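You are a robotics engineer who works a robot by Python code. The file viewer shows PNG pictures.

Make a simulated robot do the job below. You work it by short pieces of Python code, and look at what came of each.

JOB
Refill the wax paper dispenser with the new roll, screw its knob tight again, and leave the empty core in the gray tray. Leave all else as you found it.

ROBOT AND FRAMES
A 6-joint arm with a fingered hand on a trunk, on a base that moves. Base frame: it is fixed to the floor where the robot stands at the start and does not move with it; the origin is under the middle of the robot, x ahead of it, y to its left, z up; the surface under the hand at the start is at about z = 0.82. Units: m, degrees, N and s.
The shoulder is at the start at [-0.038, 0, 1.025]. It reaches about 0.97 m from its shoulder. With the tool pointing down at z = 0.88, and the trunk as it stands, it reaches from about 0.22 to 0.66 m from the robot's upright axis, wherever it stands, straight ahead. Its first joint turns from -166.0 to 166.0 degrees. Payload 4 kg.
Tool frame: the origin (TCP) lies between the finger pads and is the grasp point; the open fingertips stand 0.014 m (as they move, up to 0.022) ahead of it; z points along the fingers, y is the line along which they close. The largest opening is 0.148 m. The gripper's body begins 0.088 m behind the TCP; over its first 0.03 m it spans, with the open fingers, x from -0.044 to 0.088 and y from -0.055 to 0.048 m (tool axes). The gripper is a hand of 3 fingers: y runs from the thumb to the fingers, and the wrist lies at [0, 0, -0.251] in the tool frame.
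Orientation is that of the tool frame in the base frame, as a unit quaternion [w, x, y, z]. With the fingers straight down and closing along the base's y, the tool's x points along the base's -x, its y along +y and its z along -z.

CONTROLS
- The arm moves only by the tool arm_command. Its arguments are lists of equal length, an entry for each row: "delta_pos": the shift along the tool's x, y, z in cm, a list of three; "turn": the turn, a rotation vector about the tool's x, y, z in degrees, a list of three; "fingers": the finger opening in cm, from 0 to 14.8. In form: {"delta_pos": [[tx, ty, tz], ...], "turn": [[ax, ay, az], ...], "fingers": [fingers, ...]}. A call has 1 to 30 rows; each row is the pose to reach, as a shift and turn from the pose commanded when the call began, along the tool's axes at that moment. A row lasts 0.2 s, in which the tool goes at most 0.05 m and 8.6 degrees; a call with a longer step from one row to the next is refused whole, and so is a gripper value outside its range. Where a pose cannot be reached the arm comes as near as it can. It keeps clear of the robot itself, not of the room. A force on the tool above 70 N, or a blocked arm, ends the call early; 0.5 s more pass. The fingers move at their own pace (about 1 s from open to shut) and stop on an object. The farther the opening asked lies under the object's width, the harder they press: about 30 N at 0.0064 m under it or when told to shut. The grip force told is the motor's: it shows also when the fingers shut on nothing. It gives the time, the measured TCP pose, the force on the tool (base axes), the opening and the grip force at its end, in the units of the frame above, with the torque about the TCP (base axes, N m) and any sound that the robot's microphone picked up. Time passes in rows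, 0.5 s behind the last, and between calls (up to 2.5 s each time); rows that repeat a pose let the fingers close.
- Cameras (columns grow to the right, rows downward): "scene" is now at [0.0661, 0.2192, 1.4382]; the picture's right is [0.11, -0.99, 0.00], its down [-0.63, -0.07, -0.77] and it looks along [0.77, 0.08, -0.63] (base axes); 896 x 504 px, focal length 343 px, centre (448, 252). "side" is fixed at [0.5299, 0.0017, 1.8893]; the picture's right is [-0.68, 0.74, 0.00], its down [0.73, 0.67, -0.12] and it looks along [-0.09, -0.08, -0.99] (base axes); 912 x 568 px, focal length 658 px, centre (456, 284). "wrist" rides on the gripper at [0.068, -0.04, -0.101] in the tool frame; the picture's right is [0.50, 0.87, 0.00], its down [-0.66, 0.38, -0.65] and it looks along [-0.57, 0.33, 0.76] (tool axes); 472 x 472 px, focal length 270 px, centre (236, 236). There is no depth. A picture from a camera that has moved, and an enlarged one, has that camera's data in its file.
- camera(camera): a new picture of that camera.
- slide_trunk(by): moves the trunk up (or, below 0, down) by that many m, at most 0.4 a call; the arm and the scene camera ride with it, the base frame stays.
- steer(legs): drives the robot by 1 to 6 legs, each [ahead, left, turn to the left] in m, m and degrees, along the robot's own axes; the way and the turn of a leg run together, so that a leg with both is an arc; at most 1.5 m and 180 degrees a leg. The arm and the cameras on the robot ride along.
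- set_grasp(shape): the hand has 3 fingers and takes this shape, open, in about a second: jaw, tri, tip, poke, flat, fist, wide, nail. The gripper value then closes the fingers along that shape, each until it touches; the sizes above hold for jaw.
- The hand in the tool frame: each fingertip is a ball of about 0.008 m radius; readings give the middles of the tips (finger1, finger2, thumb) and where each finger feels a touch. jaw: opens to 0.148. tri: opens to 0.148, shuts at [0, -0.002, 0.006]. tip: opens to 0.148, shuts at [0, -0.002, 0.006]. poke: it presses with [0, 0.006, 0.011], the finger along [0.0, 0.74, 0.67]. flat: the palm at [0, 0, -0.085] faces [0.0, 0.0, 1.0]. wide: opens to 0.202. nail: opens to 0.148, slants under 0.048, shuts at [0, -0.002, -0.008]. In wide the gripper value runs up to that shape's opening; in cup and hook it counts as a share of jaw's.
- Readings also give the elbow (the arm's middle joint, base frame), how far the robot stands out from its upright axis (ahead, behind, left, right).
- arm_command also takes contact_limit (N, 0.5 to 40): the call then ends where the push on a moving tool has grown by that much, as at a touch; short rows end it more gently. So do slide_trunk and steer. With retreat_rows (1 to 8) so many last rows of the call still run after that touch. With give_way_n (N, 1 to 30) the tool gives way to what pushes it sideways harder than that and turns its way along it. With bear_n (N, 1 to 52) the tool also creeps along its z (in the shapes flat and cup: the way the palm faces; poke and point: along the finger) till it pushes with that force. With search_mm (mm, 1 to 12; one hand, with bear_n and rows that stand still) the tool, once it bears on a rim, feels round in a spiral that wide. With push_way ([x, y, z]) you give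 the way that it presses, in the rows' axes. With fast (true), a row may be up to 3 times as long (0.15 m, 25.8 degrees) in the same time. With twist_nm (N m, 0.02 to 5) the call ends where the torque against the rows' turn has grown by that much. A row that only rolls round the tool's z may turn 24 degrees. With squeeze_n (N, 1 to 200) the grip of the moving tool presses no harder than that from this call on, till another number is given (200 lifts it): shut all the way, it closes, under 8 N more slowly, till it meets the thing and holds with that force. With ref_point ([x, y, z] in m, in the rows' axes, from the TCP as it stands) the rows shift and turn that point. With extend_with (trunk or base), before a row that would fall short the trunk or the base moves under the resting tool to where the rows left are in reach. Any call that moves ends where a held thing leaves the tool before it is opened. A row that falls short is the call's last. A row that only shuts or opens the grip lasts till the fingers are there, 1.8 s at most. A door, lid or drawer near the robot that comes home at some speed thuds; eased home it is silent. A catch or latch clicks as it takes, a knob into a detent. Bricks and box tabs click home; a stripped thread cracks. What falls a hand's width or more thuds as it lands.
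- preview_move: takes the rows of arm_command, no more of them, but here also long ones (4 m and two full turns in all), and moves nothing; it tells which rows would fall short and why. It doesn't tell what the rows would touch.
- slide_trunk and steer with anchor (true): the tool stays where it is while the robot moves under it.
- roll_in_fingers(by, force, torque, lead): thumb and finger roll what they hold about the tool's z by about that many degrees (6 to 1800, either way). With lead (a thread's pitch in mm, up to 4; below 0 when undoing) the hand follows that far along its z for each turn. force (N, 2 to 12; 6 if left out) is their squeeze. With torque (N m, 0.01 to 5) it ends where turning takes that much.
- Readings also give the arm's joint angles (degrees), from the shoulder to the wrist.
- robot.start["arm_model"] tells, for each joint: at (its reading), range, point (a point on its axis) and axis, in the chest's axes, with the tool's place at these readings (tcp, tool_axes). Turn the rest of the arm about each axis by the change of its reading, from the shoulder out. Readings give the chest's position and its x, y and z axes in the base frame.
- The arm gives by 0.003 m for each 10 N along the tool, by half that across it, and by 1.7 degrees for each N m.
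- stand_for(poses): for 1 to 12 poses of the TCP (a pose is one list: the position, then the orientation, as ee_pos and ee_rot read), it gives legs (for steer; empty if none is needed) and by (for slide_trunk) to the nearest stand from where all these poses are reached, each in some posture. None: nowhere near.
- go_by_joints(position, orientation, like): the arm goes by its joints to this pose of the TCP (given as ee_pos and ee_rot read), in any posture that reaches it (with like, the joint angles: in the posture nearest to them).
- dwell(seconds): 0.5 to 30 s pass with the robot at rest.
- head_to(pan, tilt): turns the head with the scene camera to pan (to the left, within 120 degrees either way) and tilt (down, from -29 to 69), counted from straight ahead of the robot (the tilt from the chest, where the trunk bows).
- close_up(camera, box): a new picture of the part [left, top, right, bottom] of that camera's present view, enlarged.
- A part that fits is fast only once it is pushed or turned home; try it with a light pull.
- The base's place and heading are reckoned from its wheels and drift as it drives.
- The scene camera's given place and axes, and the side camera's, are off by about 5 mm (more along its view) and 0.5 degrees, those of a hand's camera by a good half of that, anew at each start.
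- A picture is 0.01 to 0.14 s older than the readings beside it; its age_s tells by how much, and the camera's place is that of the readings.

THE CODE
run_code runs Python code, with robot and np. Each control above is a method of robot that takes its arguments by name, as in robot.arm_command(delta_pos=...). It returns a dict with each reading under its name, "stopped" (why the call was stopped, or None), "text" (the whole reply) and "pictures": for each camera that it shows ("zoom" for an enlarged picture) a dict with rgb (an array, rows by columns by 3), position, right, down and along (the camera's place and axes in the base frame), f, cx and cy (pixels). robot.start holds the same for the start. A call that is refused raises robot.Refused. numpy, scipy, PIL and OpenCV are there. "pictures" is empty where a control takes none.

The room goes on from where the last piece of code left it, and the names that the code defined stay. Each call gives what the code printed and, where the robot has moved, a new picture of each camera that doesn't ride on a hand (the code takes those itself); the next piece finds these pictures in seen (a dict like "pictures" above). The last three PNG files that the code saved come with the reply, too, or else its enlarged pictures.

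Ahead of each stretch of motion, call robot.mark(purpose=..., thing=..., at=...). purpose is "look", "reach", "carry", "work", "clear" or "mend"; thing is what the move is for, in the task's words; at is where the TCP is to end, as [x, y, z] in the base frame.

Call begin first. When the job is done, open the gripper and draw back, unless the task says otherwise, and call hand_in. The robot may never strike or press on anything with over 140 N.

Request:
begin()

```text
The code runs in /workdir/runs/start0.
t: 0.0
ee_pos: [0.388, 0.0193, 1.0572]
ee_rot: [0.0, 0.0, 1.0, 0.0]
ft_force: [0.7, 0.4, 0.5]
wrist_torque: [0.01, 0.0, -0.03]
finger_gap: 0.1478
grasp_force: 0.2
shape: jaw
fingertips: [[0.0709, 0.0415, 0.0061], [-0.0709, 0.0405, 0.0063], [0.0004, -0.0817, 0.0055]]
joint angles: [-3.1, -3.1, 0.0, 102.3, -0.6, 70.0, -86.8]
elbow: [0.05, 0.0004, 1.39]
trunk travel left (down, up): [-0.175, 0.142]
robot x, y, heading: [0.0007, -0.003, -0.3]
stands out: [0.469, 0.313, 0.329, 0.26]
chest position: [-0.0676, -0.0002, 1.0302]
chest axes: [[0.9823, 0.0, -0.1875], [0.0, 1.0, 0.0], [0.1875, 0.0, 0.9823]]
head pan, tilt: [6.0, 39.3]
at 0 s; pictures: scene, side
```

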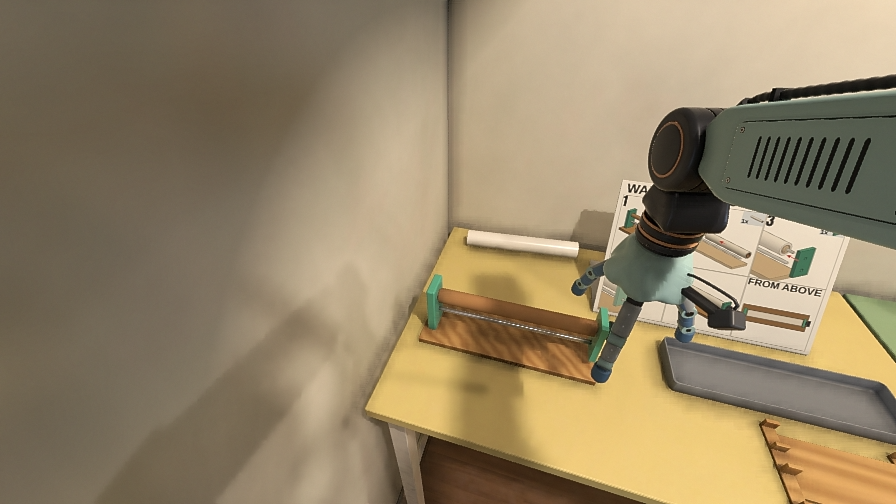

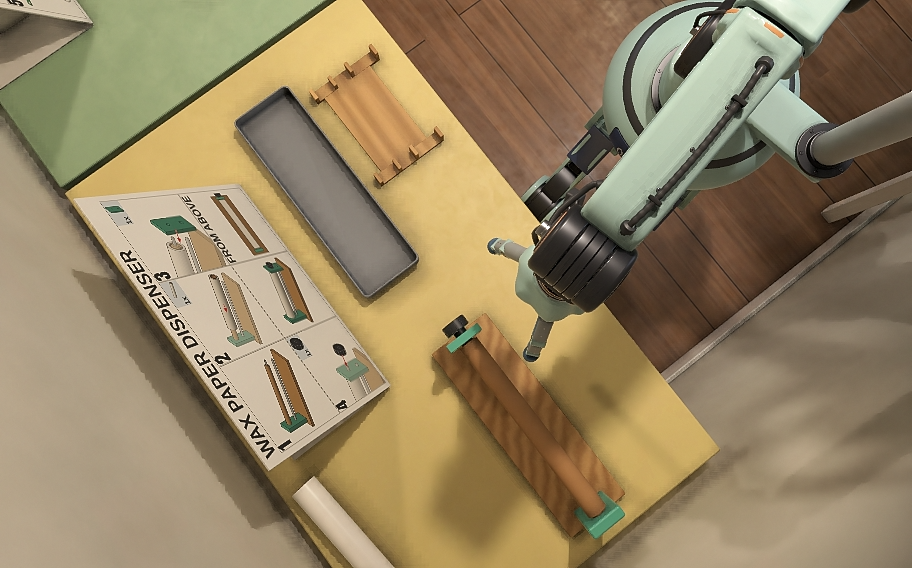

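```python
from PIL import Image
import json
print({k:v for k,v in robot.start.items() if k not in('pictures','text')})
def save(p,name):
    Image.fromarray(p['rgb']).save(name)
r=robot.close_up(camera='side',box=[60,170,400,480]); p=r['pictures']['zoom']; print(p['rgb'].shape)
Image.fromarray(p['rgb']).rotate(-122,expand=True,resample=Image.BICUBIC).save('a.png')
r=robot.close_up(camera='side',box=[410,290,650,550]); save(r['pictures']['zoom'],'b.png')
r=robot.close_up(camera='scene',box=[400,220,660,400]); save(r['pictures']['zoom'],'c.png')
```

```text
{'stopped': None, 't': 0.0, 'ee_pos': [0.388, 0.0193, 1.0572], 'ee_rot': [0.0, 0.0, 1.0, 0.0], 'ft_force': [0.7, 0.4, 0.5], 'wrist_torque': [0.01, 0.0, -0.03], 'finger_gap': 0.1478, 'grasp_force': 0.2, 'shape': 'jaw', 'fingertips': [[0.0709, 0.0415, 0.0061], [-0.0709, 0.0405, 0.0063], [0.0004, -0.0817, 0.0055]], 'joint angles': [-3.1, -3.1, 0.0, 102.3, -0.6, 70.0, -86.8], 'elbow': [0.05, 0.0004, 1.39], 'trunk travel left (down, up)': [-0.175, 0.142], 'robot x, y, heading': [0.0007, -0.003, -0.3], 'stands out': [0.469, 0.313, 0.329, 0.26], 'chest position': [-0.0676, -0.0002, 1.0302], 'chest axes': [[0.9823, 0.0, -0.1875], [0.0, 1.0, 0.0], [0.1875, 0.0, 0.9823]], 'head pan, tilt': [6.0, 39.3], 'arm_model': {'at': [-3.06, -3.13, 0.0, 102.33, -0.61, 70.0, -86.79], 'range': [[-164.0, 164.0], [-84.0, 118.0], [0.0, 0.0], [2.0, 147.0], [-164.0, 164.0], [-115.0, 115.0], [-172.0, 172.0]], 'point': [[0.03, 0.0, -0.1675], [0.03, 0.0, 0.0], [0.0239, -0.0003, 0.1122], [0.0475, 0.0009, 0.3759], [0.1626, 0.0071, 0.3958], [0.3942, 0.0194, 0.3582], [0.4074, 0.0194, 0.2894]], 'axis': [[0.0, 0.0, -1.0], [-0.0533, 0.9986, 0.0], [0.0, 0.0, 0.0], [-0.0533, 0.9986, 0.0], [0.9857, 0.0526, -0.1599], [-0.055, 0.9984, -0.0105], [0.1876, 0.0, -0.9822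]], 'slides': [False, False, False, False, False, False, False], 'tcp': [0.4413, 0.0195, 0.112], 'tool_axes': [[-0.9822, 0.0, -0.1876], [0.0, 1.0, 0.0], [0.1876, 0.0, -0.9822]]}}
(568, 912, 3)
at 0 s; pictures: a.png, b.png, c.png
```

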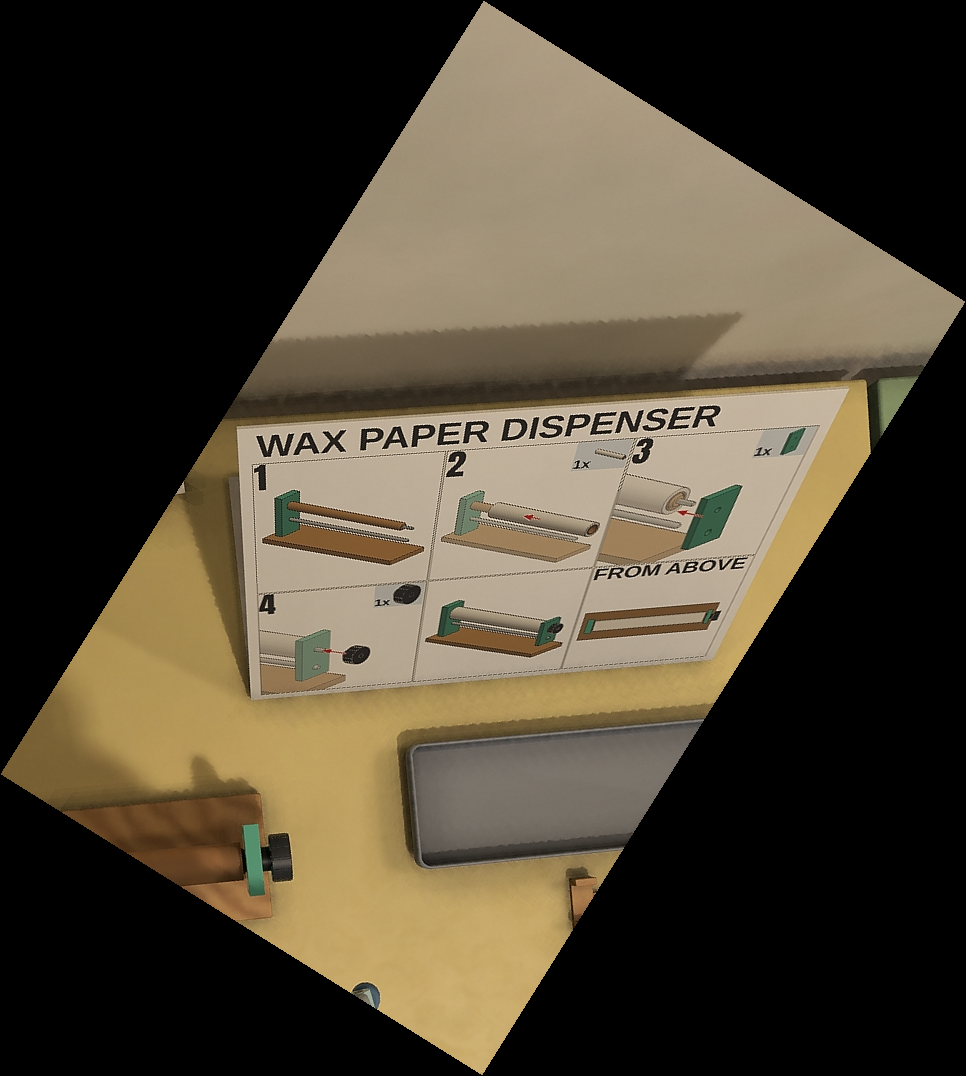

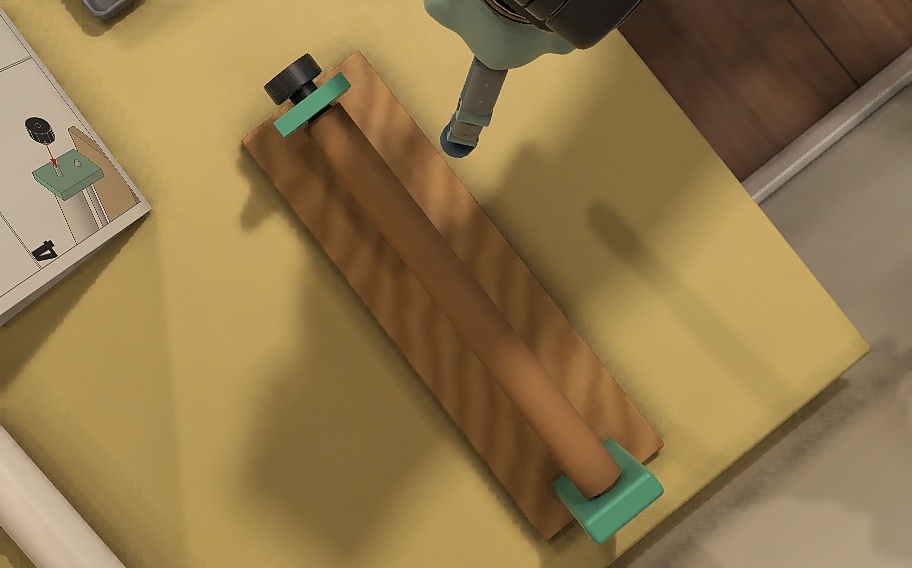

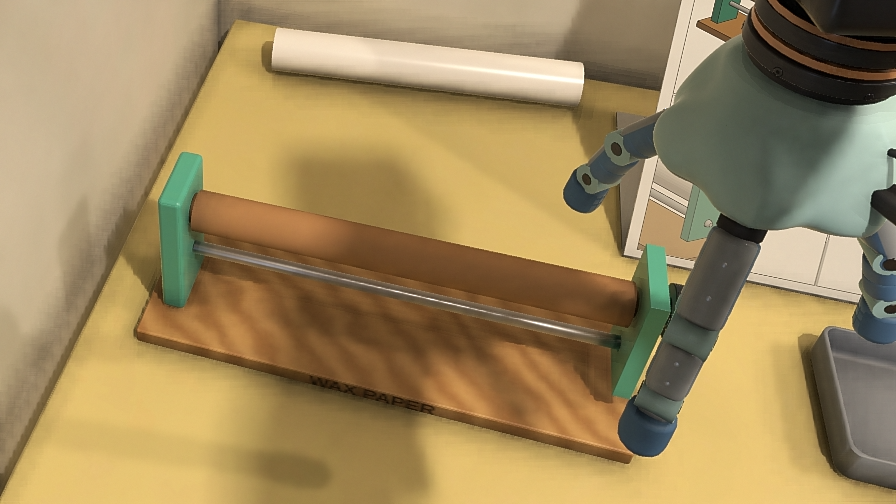

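```python
def zoom(cam,box,name=None,rot=0):
    r=robot.close_up(camera=cam,box=box); p=r['pictures']['zoom']
    if name:
        im=Image.fromarray(p['rgb'])
        if rot: im=im.rotate(rot,expand=True,resample=Image.BICUBIC)
        im.save(name)
    return p
zoom('side',[110,190,290,320],'a.png',-122)
zoom('side',[250,310,400,440],'b.png',-122)
p=zoom('side',[400,290,540,390],'c.png')
print({k:v for k,v in p.items() if k!='rgb'})
```

```text
{'position': array([5.2990e-01, 1.7000e-03, 1.8893e+00]), 'right': array([-0.6766,  0.7364,  0.    ]), 'down': array([ 0.731 ,  0.6717, -0.1202]), 'along': array([-0.0885, -0.0813, -0.9927]), 'f': 3739.3, 'cx': 376.5, 'cy': -34.1, 'age_s': 0.066}
at 0 s; pictures: a.png, b.png, c.png
```

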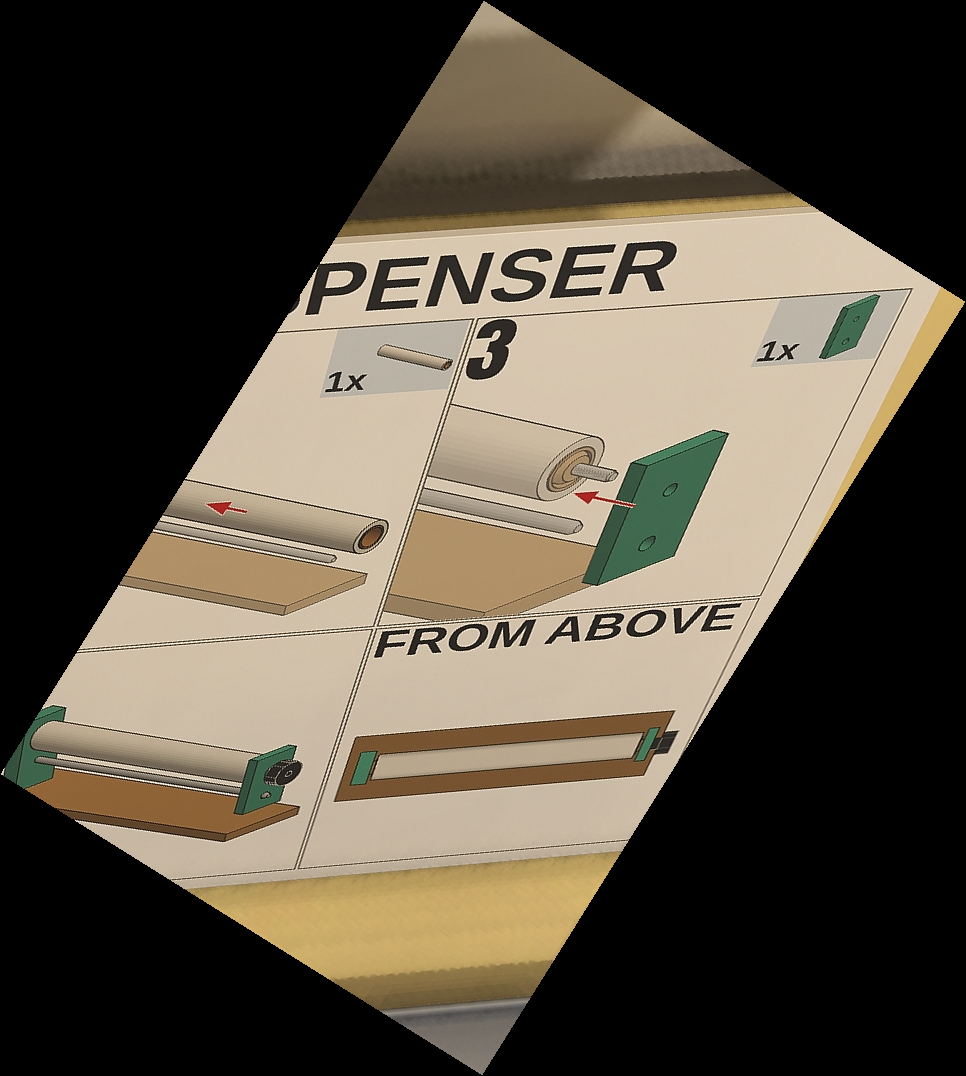

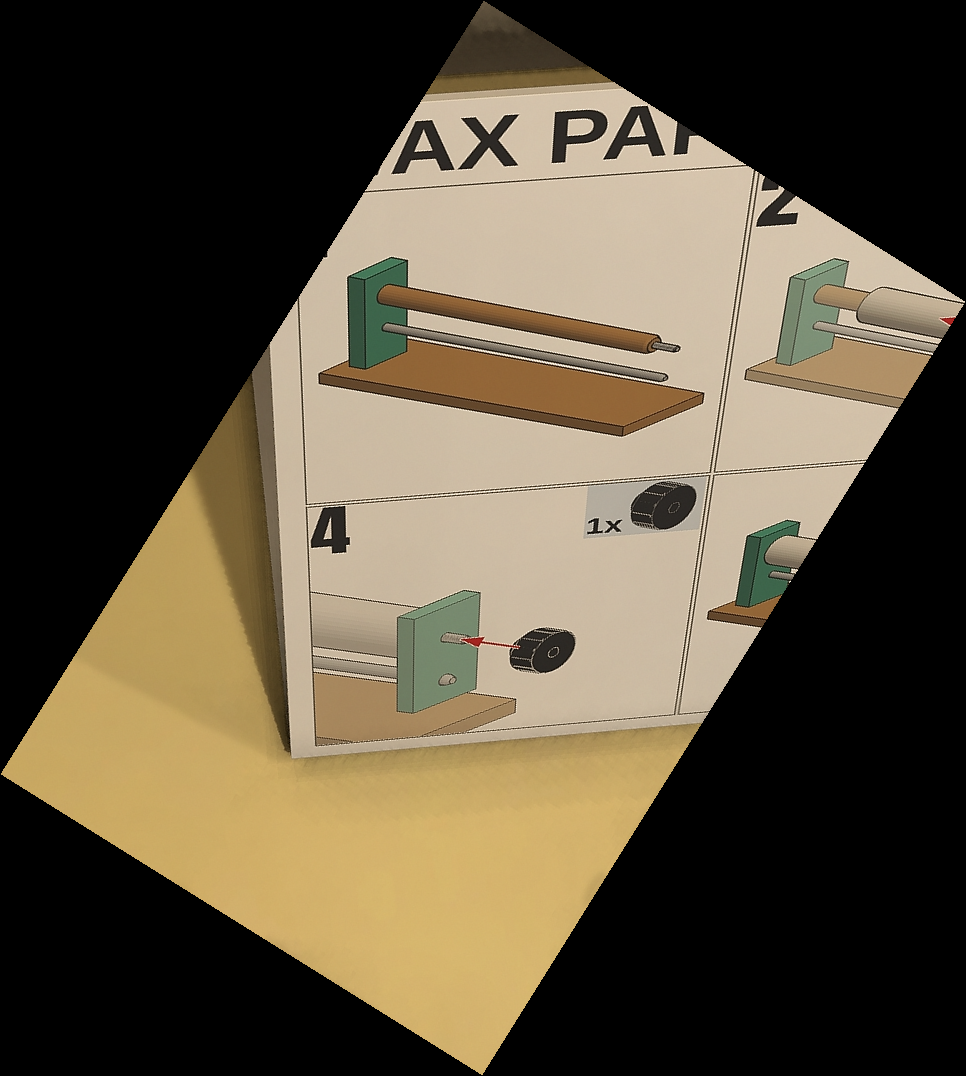

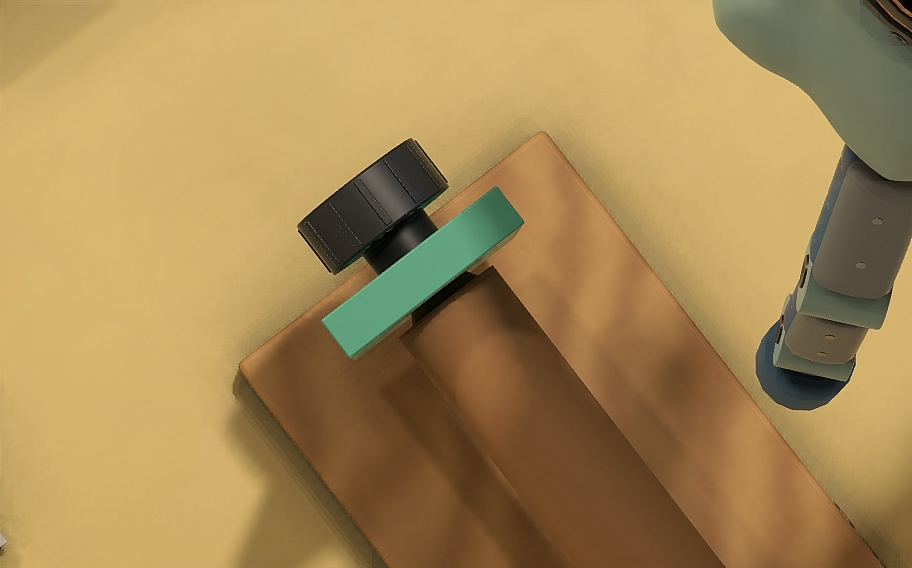

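```python
Z={}
Z['s_knob']=p
Z['s_rack']=zoom('side',[290,30,470,200],'a.png')
Z['s_post']=zoom('side',[530,465,670,555],'b.png')
Z['s_roll']=zoom('side',[260,460,420,568],'c.png')
```

```text
at 0 s; pictures: a.png, b.png, c.png
```

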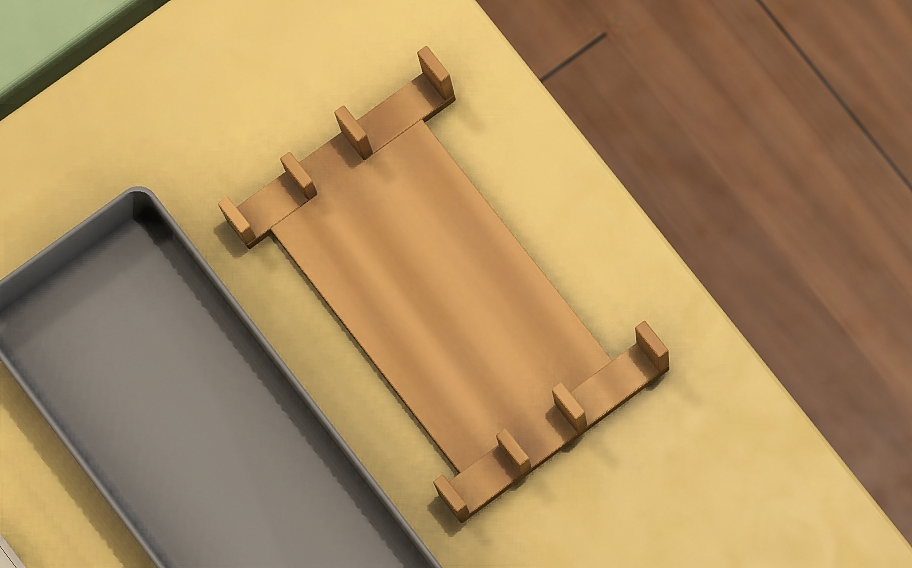

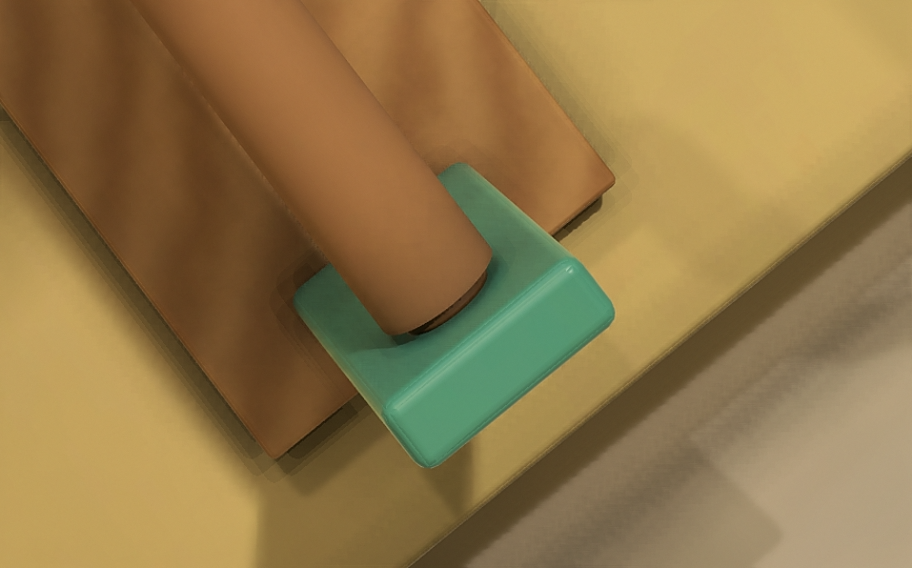

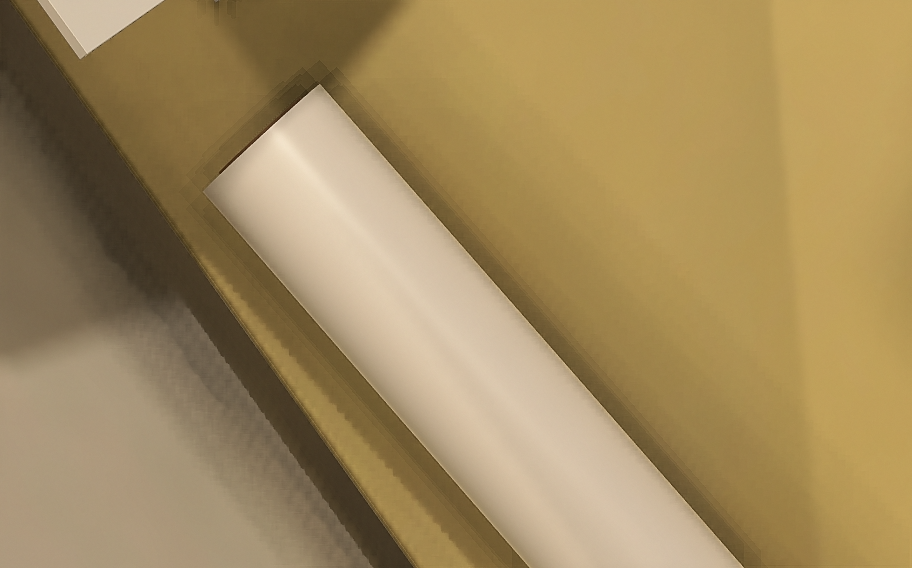

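```python
Z['c_knob']=zoom('scene',[530,295,670,390],'a.png')
Z['c_post']=zoom('scene',[390,265,530,355],'b.png')
Z['c_roll']=zoom('scene',[445,205,595,290],'c.png')
for k in Z: print(k,{a:b for a,b in Z[k].items() if a!='rgb'})
```

```text
s_knob {'position': array([5.2990e-01, 1.7000e-03, 1.8893e+00]), 'right': array([-0.6766,  0.7364,  0.    ]), 'down': array([ 0.731 ,  0.6717, -0.1202]), 'along': array([-0.0885, -0.0813, -0.9927]), 'f': 3739.3, 'cx': 376.5, 'cy': -34.1, 'age_s': 0.066}
s_rack {'position': array([5.2990e-01, 1.7000e-03, 1.8893e+00]), 'right': array([-0.6766,  0.7364,  0.    ]), 'down': array([ 0.731 ,  0.6717, -0.1202]), 'along': array([-0.0885, -0.0813, -0.9927]), 'f': 2199.6, 'cx': 709.9, 'cy': 848.7, 'age_s': 0.066}
s_post {'position': array([5.2990e-01, 1.7000e-03, 1.8893e+00]), 'right': array([-0.6766,  0.7364,  0.    ]), 'down': array([ 0.731 ,  0.6717, -0.1202]), 'along': array([-0.0885, -0.0813, -0.9927]), 'f': 4154.8, 'cx': -452.8, 'cy': -1142.3, 'age_s': 0.066}
s_roll {'position': array([5.2990e-01, 1.7000e-03, 1.8893e+00]), 'right': array([-0.6766,  0.7364,  0.    ]), 'down': array([ 0.731 ,  0.6717, -0.1202]), 'along': array([-0.0885, -0.0813, -0.9927]), 'f': 3462.3, 'cx': 1066.1, 'cy': -925.6, 'age_s': 0.066}
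c_knob {'position': array([0.0661, 0.2192, 1.4382]), 'right': array([ 0.1051, -0.9945,  0.    ]), 'down': array([-0.6294, -0.0665, -0.7743]), 'along': array([ 0.77  ,  0.0813, -0.6329]), 'f': 1821.8, 'cx': -358.4, 'cy': -228.1, 'age_s': 0.037}
c_post {'position': array([0.0661, 0.2192, 1.4382]), 'right': array([ 0.1051, -0.9945,  0.    ]), 'down': array([-0.6294, -0.0665, -0.7743]), 'along': array([ 0.77  ,  0.0813, -0.6329]), 'f': 1923.0, 'cx': 380.8, 'cy': -72.8, 'age_s': 0.037}
c_roll {'position': array([0.0661, 0.2192, 1.4382]), 'right': array([ 0.1051, -0.9945,  0.    ]), 'down': array([-0.6294, -0.0665, -0.7743]), 'along': array([ 0.77  ,  0.0813, -0.6329]), 'f': 2036.1, 'cx': 21.1, 'cy': 278.7, 'age_s': 0.037}
at 0 s; pictures: a.png, b.png, c.png
```

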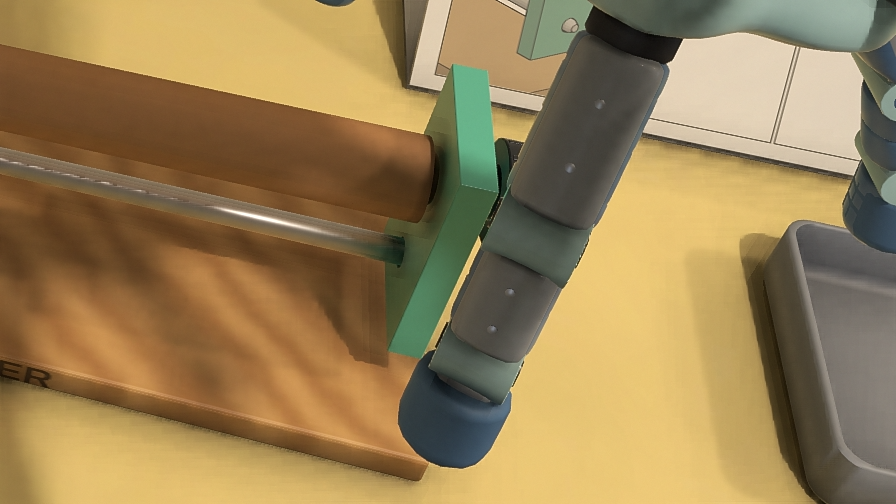

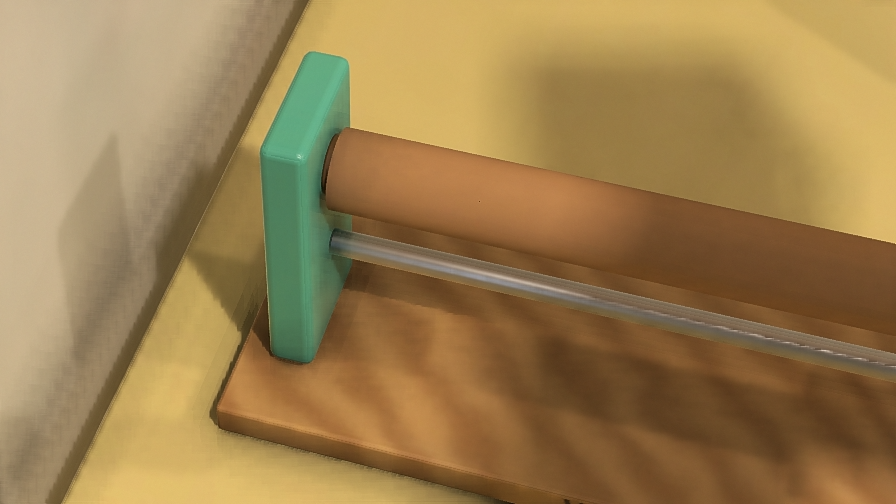

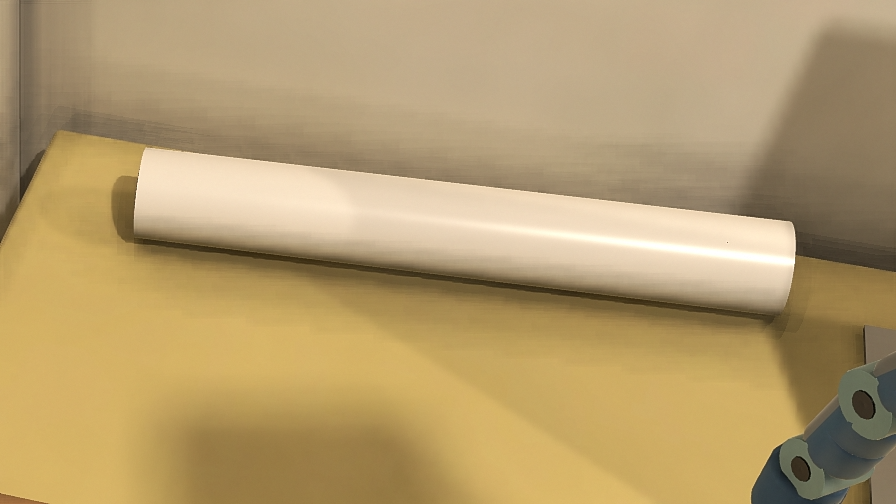

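```python
from scipy.spatial.transform import Rotation as Rot
np.set_printoptions(precision=4,suppress=True,linewidth=150)
def ray(p,u,v):
    d=np.array(p['along'])+np.array(p['right'])*(u-p['cx'])/p['f']+np.array(p['down'])*(v-p['cy'])/p['f']
    return np.array(p['position'],float),d/np.linalg.norm(d)
def onz(p,u,v,z):
    o,d=ray(p,u,v); return o+d*(z-o[2])/d[2]
def onplane(p,u,v,p0,n):
    o,d=ray(p,u,v); return o+d*np.dot(np.array(p0)-o,n)/np.dot(d,n)
def tri(*obs):
    A=np.zeros((3,3));b=np.zeros(3);R=[]
    for p,u,v in obs:
        o,d=ray(p,u,v);M=np.eye(3)-np.outer(d,d);A+=M;b+=M@o;R.append((M,o))
    x=np.linalg.solve(A,b)
    return x,[round(float(np.linalg.norm(M@(x-o))),4) for M,o in R]
def proj(p,X):
    d=np.array(X)-np.array(p['position']); z=d@p['along']
    return np.array([p['cx']+p['f']*(d@p['right'])/z,p['cy']+p['f']*(d@p['down'])/z])
sk,ck,sp,cp=Z['s_knob'],Z['c_knob'],Z['s_post'],Z['c_post']
print('plate top near-left',tri((sk,524,222),(ck,462,186)))
print('plate top near-right',tri((sk,498,186),(ck,499,192)))
print('plate top far-left',tri((sk,352,360),(ck,453,65)))
print('plate top far-right',tri((sk,321,320),(ck,487,70)))
print('board near right',tri((sk,543,130),(ck,422,468)))
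print('board near left',tri((sp,616,181),(cp,217,413)))
print('post top near-left',tri((sp,615,316),(cp,261,152)))
print('post top near-right',tri((sp,572,260),(cp,302,157)))
print('post top far-left',tri((sp,428,468),(cp,308,51)))
print('post top far-right',tri((sp,385,412),(cp,348,57)))
S0=robot.start['pictures']['side'];C0=robot.start['pictures']['scene']
print('table corner',tri((S0,719,451),(C0,365,410)))
for n,(u,v) in dict(tray1=(235,123),tray2=(287,86),tray3=(420,262),tray4=(368,299)).items(): print(n,onz(S0,u,v,0.845))
for n,(u,v) in dict(card1=(389,387),card2=(241,184)).items(): print(n,onz(S0,u,v,0.82))
for n,(u,v) in dict(t1=(719,451),t2=(362,0),t3=(66,193),t4=(330,568)).items(): print(n,onz(S0,u,v,0.82))
for n,(u,v) in dict(r1=(434,481),r2=(645,322),r3=(428,46),r4=(219,202)).items(): print(n,onz(Z['s_rack'],u,v,0.86))
print('roll',onz(Z['s_roll'],205,190,0.843),onz(Z['s_roll'],320,85,0.843),onz(Z['s_roll'],528,567,0.843),onz(Z['s_roll'],743,567,0.843))
print('roll c',onz(Z['c_roll'],138,194,0.843),onz(Z['c_roll'],789,268,0.843))
```

```text
plate top near-left (array([ 0.4683, -0.006 ,  0.9568]), [0.0021, 0.0021])
plate top near-right (array([ 0.4661, -0.0168,  0.958 ]), [0.0021, 0.0021])
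plate top far-left (array([ 0.5221, -0.015 ,  0.9567]), [0.0028, 0.0028])
plate top far-right (array([ 0.5204, -0.0267,  0.957 ]), [0.002, 0.002])
board near right (array([ 0.4382, -0.0193,  0.8374]), [0.001, 0.001])
board near left (array([0.4995, 0.3276, 0.8423]), [0.0011, 0.0011])
post top near-left (array([0.5245, 0.3101, 0.9579]), [0.0009, 0.0009])
post top near-right (array([0.522 , 0.2952, 0.9596]), [0.0007, 0.0007])
post top far-left (array([0.5757, 0.3007, 0.959 ]), [0.001, 0.001])
post top far-right (array([0.5732, 0.2858, 0.96  ]), [0.0011, 0.0011])
table corner (array([0.3492, 0.4007, 0.823 ]), [0.0004, 0.0004])
tray1 [ 0.4864 -0.5325  0.845 ]
tray2 [ 0.3829 -0.514   0.845 ]
tray3 [ 0.4497 -0.1504  0.845 ]
tray4 [ 0.5494 -0.1708  0.845 ]
card1 [ 0.6301 -0.0524  0.82  ]
card2 [ 0.5534 -0.4634  0.82  ]
t1 [0.3487 0.4023 0.82  ]
t2 [ 0.1807 -0.5396  0.82  ]
t3 [ 0.7614 -0.667   0.82  ]
t4 [0.8947 0.0708 0.82  ]
r1 [ 0.3967 -0.3009  0.86  ]
r2 [ 0.2698 -0.2801  0.86  ]
r3 [ 0.2386 -0.4548  0.86  ]
r4 [ 0.366  -0.4747  0.86  ]
roll [ 0.8498 -0.047   0.843 ] [ 0.8054 -0.043   0.843 ] [0.8623 0.0957 0.843 ] [0.8202 0.1415 0.843 ]
roll c [0.861  0.2459 0.843 ] [ 0.8356 -0.0585  0.843 ]
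at 0 s; pictures: none, as the robot has not moved
```

```python
w=robot.camera(camera='wrist')['pictures']['wrist']; Image.fromarray(w['rgb']).resize((944,944),Image.BICUBIC).save('a.png')
print({a:b for a,b in w.items() if a!='rgb'})
zoom('scene',[540,170,780,400],'b.png')
zoom('side',[470,110,690,380],'c.png')
```

```text
{'position': array([ 0.3197, -0.0207,  1.1607]), 'right': array([-0.5003,  0.8658, -0.0002]), 'down': array([0.655 , 0.3785, 0.6541]), 'along': array([ 0.5665,  0.3271, -0.7565]), 'f': 270.0, 'cx': 236.0, 'cy': 236.0, 'age_s': 0.056}
at 0 s; pictures: a.png, b.png, c.png
```

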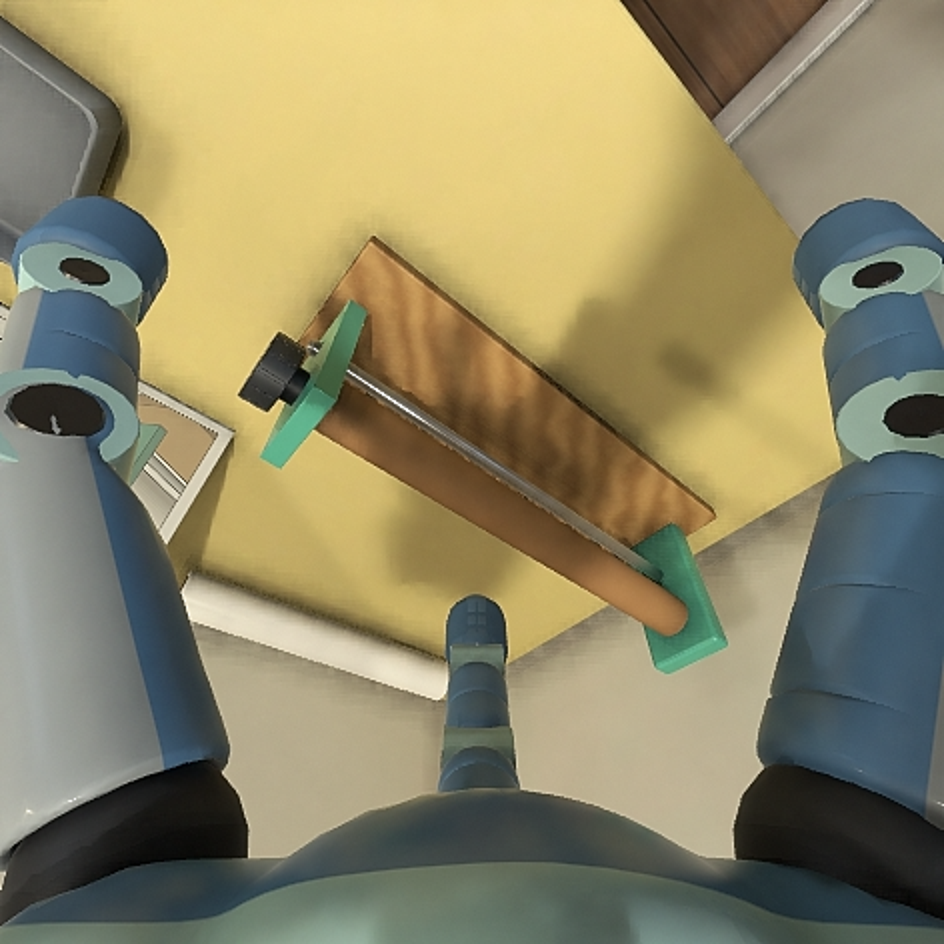

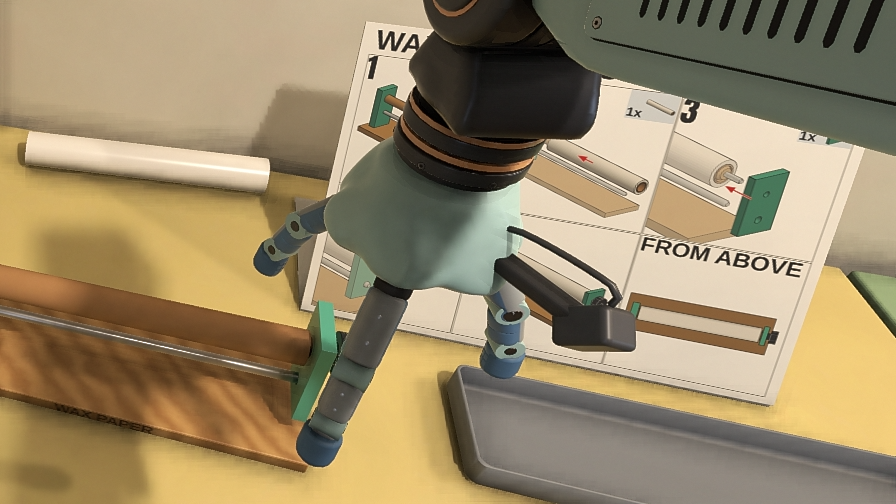

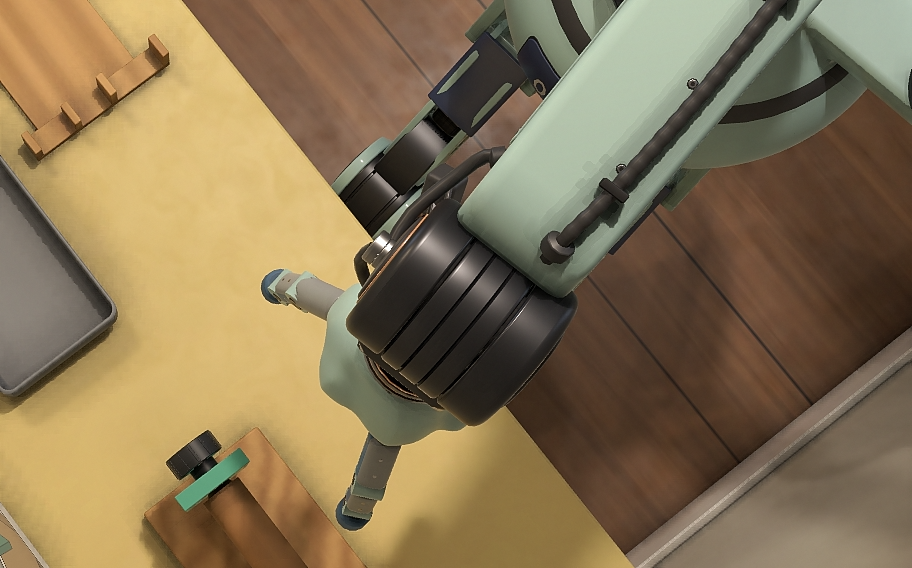

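```python
Z['w0_knob']=zoom('wrist',[105,110,235,240],'a.png')
Z['w0_post']=zoom('wrist',[270,230,390,350],'b.png')
Z['w0_roll']=zoom('wrist',[80,230,260,410],'c.png')
for k in ['w0_knob','w0_post','w0_roll']: print(k,Z[k]['rgb'].shape,{a:b for a,b in Z[k].items() if a!='rgb'})
```

```text
w0_knob (472, 472, 3) {'position': array([ 0.3197, -0.0207,  1.1607]), 'right': array([-0.5003,  0.8658, -0.0002]), 'down': array([0.655 , 0.3785, 0.6541]), 'along': array([ 0.5665,  0.3271, -0.7565]), 'f': 980.4, 'cx': 475.6, 'cy': 457.5, 'age_s': 0.056}
w0_post (472, 472, 3) {'position': array([ 0.3197, -0.0207,  1.1607]), 'right': array([-0.5003,  0.8658, -0.0002]), 'down': array([0.655 , 0.3785, 0.6541]), 'along': array([ 0.5665,  0.3271, -0.7565]), 'f': 1062.1, 'cx': -133.7, 'cy': 23.6, 'age_s': 0.056}
w0_roll (472, 472, 3) {'position': array([ 0.3197, -0.0207,  1.1607]), 'right': array([-0.5003,  0.8658, -0.0002]), 'down': array([0.655 , 0.3785, 0.6541]), 'along': array([ 0.5665,  0.3271, -0.7565]), 'f': 708.1, 'cx': 409.1, 'cy': 15.7, 'age_s': 0.056}
at 0 s; pictures: a.png, b.png, c.png
```

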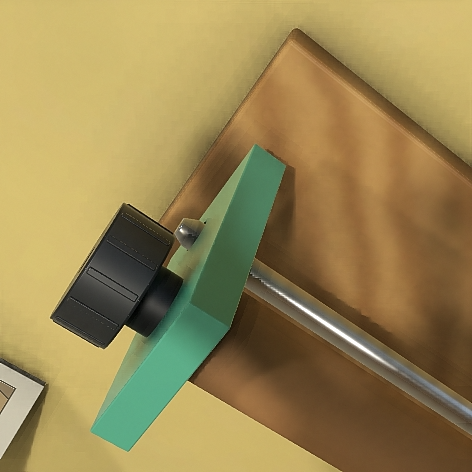

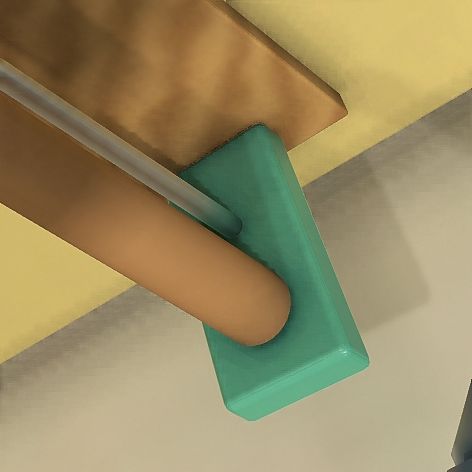

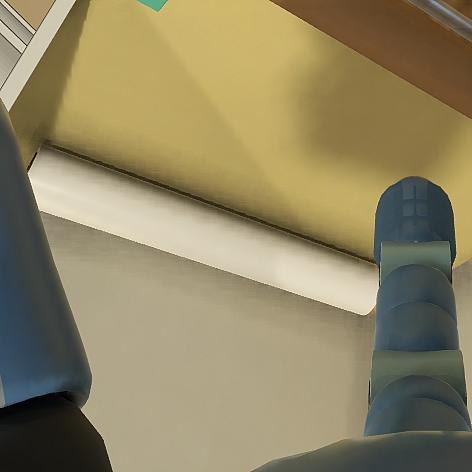

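```python
from scipy.optimize import least_squares
wk,wp=Z['w0_knob'],Z['w0_post']
Z['w0_knob']['cam']='wrist';Z['w0_post']['cam']='wrist';Z['w0_roll']['cam']='wrist'
for k in Z:
    if k.startswith('s_'): Z[k]['cam']='side'
    if k.startswith('c_'): Z[k]['cam']='scene'
S0['cam']='side';C0['cam']='scene'
CAL={'wrist':np.zeros(6),'side':np.zeros(6),'scene':np.zeros(6)}
def corr(p,c=None):
    if c is None: c=CAL[p['cam']]
    R=np.array([p['right'],p['down'],p['along']],float).T
    U,_,Vt=np.linalg.svd(R);R=U@Vt
    R2=R@Rot.from_rotvec(c[3:]).as_matrix()
    q=dict(p);q['position']=np.array(p['position'])+R@c[:3];q['right'],q['down'],q['along']=R2.T
    return q
# model: origin = plate outer face top centre ; axes u (ahead), a (toward post), z
names=['x','y','z','yaw','pw','pt','ph','bu','ba0','ba1','bz','posta','postt','postw','postz']
x0=np.array([0.494,-0.022,0.957,-0.175,0.055,0.011,0.09,0.055,-0.005,0.35,-0.12,0.317,0.018,0.055,0.0])
def M(P,u,a,z):
    c,s=np.cos(P['yaw']),np.sin(P['yaw'])
    return np.array([P['x']+c*u-s*a,P['y']+s*u+c*a,P['z']+z])
OBS=[
 (lambda P:M(P,-P['pw']/2,P['pt'],0),[(sk,524.5,222.5),(ck,462,186),(wk,229,326)]),
 (lambda P:M(P,-P['pw']/2,0,0),[(sk,498,185.5),(ck,499,192),(wk,189,303)]),
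 (lambda P:M(P,P['pw']/2,P['pt'],0),[(sk,352,361),(ck,453,64.5),(wk,128,451)]),
 (lambda P:M(P,P['pw']/2,0,0),[(sk,321,320),(ck,487,70),(wk,91,431)]),
 (lambda P:M(P,-P['pw']/2,0,-P['ph']),[(wk,255,143.5),(ck,421,358)]),
 (lambda P:M(P,-P['pw']/2,P['pt'],-P['ph']),[(wk,286,167),(ck,389,351)]),
 (lambda P:M(P,-P['bu'],P['ba0'],P['bz']),[(sk,543,129),(ck,424,468),(wk,294,29)]),
 (lambda P:M(P,P['bu'],P['ba0'],P['bz']),[(sk,238,366)]),
 (lambda P:M(P,-P['bu'],P['ba1'],P['bz']),[(sp,617,181),(cp,216,413),(wp,349,113)]),
 (lambda P:M(P,P['bu'],P['ba1'],P['bz']),[(sp,275,461)]),
]
SIG={'wrist':(0.003,0.005),'side':(0.005,0.009),'scene':(0.005,0.009)}
def fit(OBS,names,x0,extra=None):
    n=len(names)
    def res(x):
        P=dict(zip(names,x[:n]));C={k:x[n+6*i:n+6*i+6] for i,k in enumerate(['wrist','side','scene'])}
        r=[]
        for f,obs in OBS:
            X=f(P)
            for o in obs:
                p,u,v=o[:3]
                r+=list((proj(corr(p,C[p['cam']]),X)-[u,v])/(o[3] if len(o)>3 else 1.2))
        for k in C: r+=list(C[k][:3]/SIG[k][0])+list(C[k][3:]/SIG[k][1])
        r+=list((x[:n]-x0)/1.0)
        if extra: r+=list(extra(P,C))
        return np.array(r)
    s=least_squares(res,np.r_[x0,np.zeros(18)],x_scale=0.001)
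    cov=np.linalg.inv(s.jac.T@s.jac);sd=np.sqrt(np.diag(cov))
    P=dict(zip(names,s.x[:n]));C={k:s.x[n+6*i:n+6*i+6] for i,k in enumerate(['wrist','side','scene'])}
    return P,C,sd,s
P,C,sd,s=fit(OBS,names,x0)
for i,k in enumerate(names): print(k,round(P[k],4),round(sd[i],4))
print(C,s.cost,np.round(s.fun[:50],1))
CAL.update(C)
ua=np.array([np.cos(P['yaw']),np.sin(P['yaw']),0]);aa=np.array([-ua[1],ua[0],0]);zz=np.array([0,0,1.])
O=M(P,0,0,0)
def loc(X): d=np.array(X)-O; return np.array([d@ua,d@aa,d[2]])
# things in the dispenser's mid plane
for n,p,u,v in [('rod tip',wk,178,234),('rod in',wk,250,275),('rod in c',ck,402,250),('rod post c',cp,332,242),('rod post w',wp,238,228)]:
    print(n,loc(onplane(corr(p),u,v,O,ua)))
for n,p,u,v in [('knob o1',wk,125,203),('knob o2',wk,51,318),('knob i1',wk,174,233),('knob i2',wk,105,349),('core a',ck,200,86),('core b',ck,200,175),('core c',cp,500,158),('core d',cp,500,238)]:
    print(n,loc(onplane(corr(p),u,v,O,ua)))
for n,u,v in [('ko1',412,138),('ko2',297,229),('ki1',449,183),('ki2',334,275),('h1',362,256),('h2',423,208),('c1',399,336),('c2',493,265),('c3',725,567),('c4',570,567)]:
    print(n,loc(onz(corr(sk),u,v,P['z']-0.028)))
for n,u,v in [('c1',386,335),('c2',492,254)]:
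    print(n,loc(onz(corr(sp),u,v,P['z']-0.028)))
```

```text
x 0.4962 0.0028
y -0.0216 0.0026
z 0.9544 0.0039
yaw -0.1807 0.004
pw 0.0549 0.0004
pt 0.0115 0.0002
ph 0.0933 0.001
bu 0.0543 0.0004
ba0 -0.0079 0.0003
ba1 0.3483 0.0026
bz -0.1201 0.0012
posta 0.317 1.0
postt 0.018 1.0
postw 0.055 1.0
postz 0.0 1.0
{'wrist': array([-0.0002,  0.0013,  0.0004, -0.0055, -0.0015, -0.0063]), 'side': array([-0.0007, -0.0058, -0.0006, -0.0064, -0.0015,  0.0095]), 'scene': array([-0.0031,  0.0017,  0.0024,  0.0026, -0.0002, -0.0039])} 27.957828968344877 [ 0.6  0.4 -0.6 -0.7  0.9  0.6 -0.8  0.9 -0.4  1.1  0.6 -1.6 -0.9 -2.7  0.3 -0.5 -0.9  0.7  1.6  0.9  1.   0.8 -1.8  0.1  0.6 -0.2 -0.4 -0.7  0.1
 -1.1 -1.7 -1.6 -0.4  0.8  1.5  1.3  0.3  2.6 -0.7 -0.2  1.   0.6  0.1  0.3  0.3 -1.2 -0.5 -0.6 -0.1  0.4]
rod tip [-0.     -0.0053 -0.0662]
rod in [-0.      0.02   -0.0696]
rod in c [-0.      0.0114 -0.0708]
rod post c [-0.      0.319  -0.0731]
rod post w [ 0.      0.3228 -0.0754]
knob o1 [ 0.     -0.0227 -0.0643]
knob o2 [-0.     -0.0238 -0.0005]
knob i1 [-0.     -0.0065 -0.0654]
knob i2 [-0.     -0.0092 -0.0007]
core a [ 0.      0.0948 -0.0089]
core b [-0.      0.086  -0.0549]
core c [-0.      0.2561 -0.0088]
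core d [ 0.      0.2543 -0.05  ]
ko1 [-0.0194 -0.024  -0.028 ]
ko2 [ 0.0184 -0.0235 -0.028 ]
ki1 [-0.0198 -0.009  -0.028 ]
ki2 [ 0.0181 -0.0083 -0.028 ]
h1 [ 0.0094 -0.0078 -0.028 ]
h2 [-0.0106 -0.008  -0.028 ]
c1 [ 0.0144  0.0142 -0.028 ]
c2 [-0.0159  0.0146 -0.028 ]
c3 [-0.0157  0.1113 -0.028 ]
c4 [ 0.0156  0.0872 -0.028 ]
c1 [ 0.0151  0.3141 -0.028 ]
c2 [-0.0149  0.3149 -0.028 ]
at 0 s; pictures: none, as the robot has not moved
```

```python
def W(u,a,z): return O+ua*u+aa*a+zz*z
def RM(x=None,y=None,z=None):
    if x is None: x=np.cross(y,z)
    if y is None: y=np.cross(z,x)
    return Rot.from_matrix(np.array([x,y,z]).T)
def quat(R): q=R.as_quat(); return [float(q[3]),float(q[0]),float(q[1]),float(q[2])]
def fromq(q): return Rot.from_quat([q[1],q[2],q[3],q[0]])
def pose(p,R): return [float(v) for v in p]+quat(R)
RH=RM(y=-zz,z=aa)      # horizontal, thumb up
RD=RM(x=ua,z=-zz)      # down, from RH
RC=RM(y=ua,z=-zz)      # down, closing across the spindle, fingers far side
t=np.radians(12); RR=RM(x=aa,z=-zz*np.cos(t)+ua*np.sin(t))
sr=corr(Z['s_roll']);cr=corr(Z['c_roll'])
r1=onz(sr,262.5,137.5,0.844);r2=onz(cr,138,194,0.844);print('roll ends',r1,r2,loc(r1),loc(r2),onz(cr,789,268,0.844))
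print('back edge',loc(onz(corr(S0),330,568,0.822)),loc(onz(cr,60,131,0.822)),'front',loc(onz(corr(S0),719,451,0.822)))
rc=(r1+r2)/2
poses=[pose(W(0,-0.023,-0.0325),RH),pose(W(0,-0.08,-0.0325),RH),pose(W(-0.13,-0.12,-0.115),RD),pose(W(-0.13,-0.0,-0.12),RD),pose(W(0,0.165,-0.03),RC),pose(W(0.03,-0.32,-0.10),RC),pose(rc,RR),pose(rc+[0,0,0.15],RR),pose(W(0,0.165,-0.03),RR)]
for i,ps in enumerate(poses): print(i,robot.stand_for(poses=[ps])['text'])
print(robot.stand_for(poses=poses))
for zk in (0.3,0.45,0.6): print('knee',onz(corr(S0),535,205,zk),onz(corr(S0),590,150,zk))
zoom('side',[500,0,912,260],'a.png')
```

```text
roll ends [ 0.8308 -0.0498  0.844 ] [0.861  0.2497 0.844 ] [ 0.3342  0.0324 -0.1104] [ 0.3101  0.3324 -0.1104] [ 0.8373 -0.0544  0.844 ]
back edge [ 0.3807  0.1583 -0.1324] [ 0.3808  0.3912 -0.1324] front [-0.2142  0.3912 -0.1324]
0 legs: []
by: 0.0
1 legs: []
by: -0.1
2 legs: []
by: 0.0
3 legs: []
by: 0.0
4 legs: []
by: 0.1
5 legs: [[0.0, -0.075, 0.0]]
by: 0.0
6 legs: [[0.3, 0.0, 0.0]]
by: -0.1
7 legs: [[0.3, 0.0, 0.0]]
by: -0.1
8 legs: []
by: 0.0
{'stopped': None, 'text': 'legs: [[0.15, 0.15, 0.0], [0.0, 0.0, 30.0]]\nby: 0.1', 'legs': [[0.15, 0.15, 0.0], [0.0, 0.0, 30.0]], 'by': 0.1, 'pictures': {}}
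knee [ 0.1176 -0.1144  0.3   ] [-0.079  -0.1049  0.3   ]
knee [ 0.1561 -0.1039  0.45  ] [-0.022  -0.0952  0.45  ]
knee [ 0.1946 -0.0933  0.6   ] [ 0.0351 -0.0856  0.6   ]
at 0 s; pictures: scene, side, a.png
```

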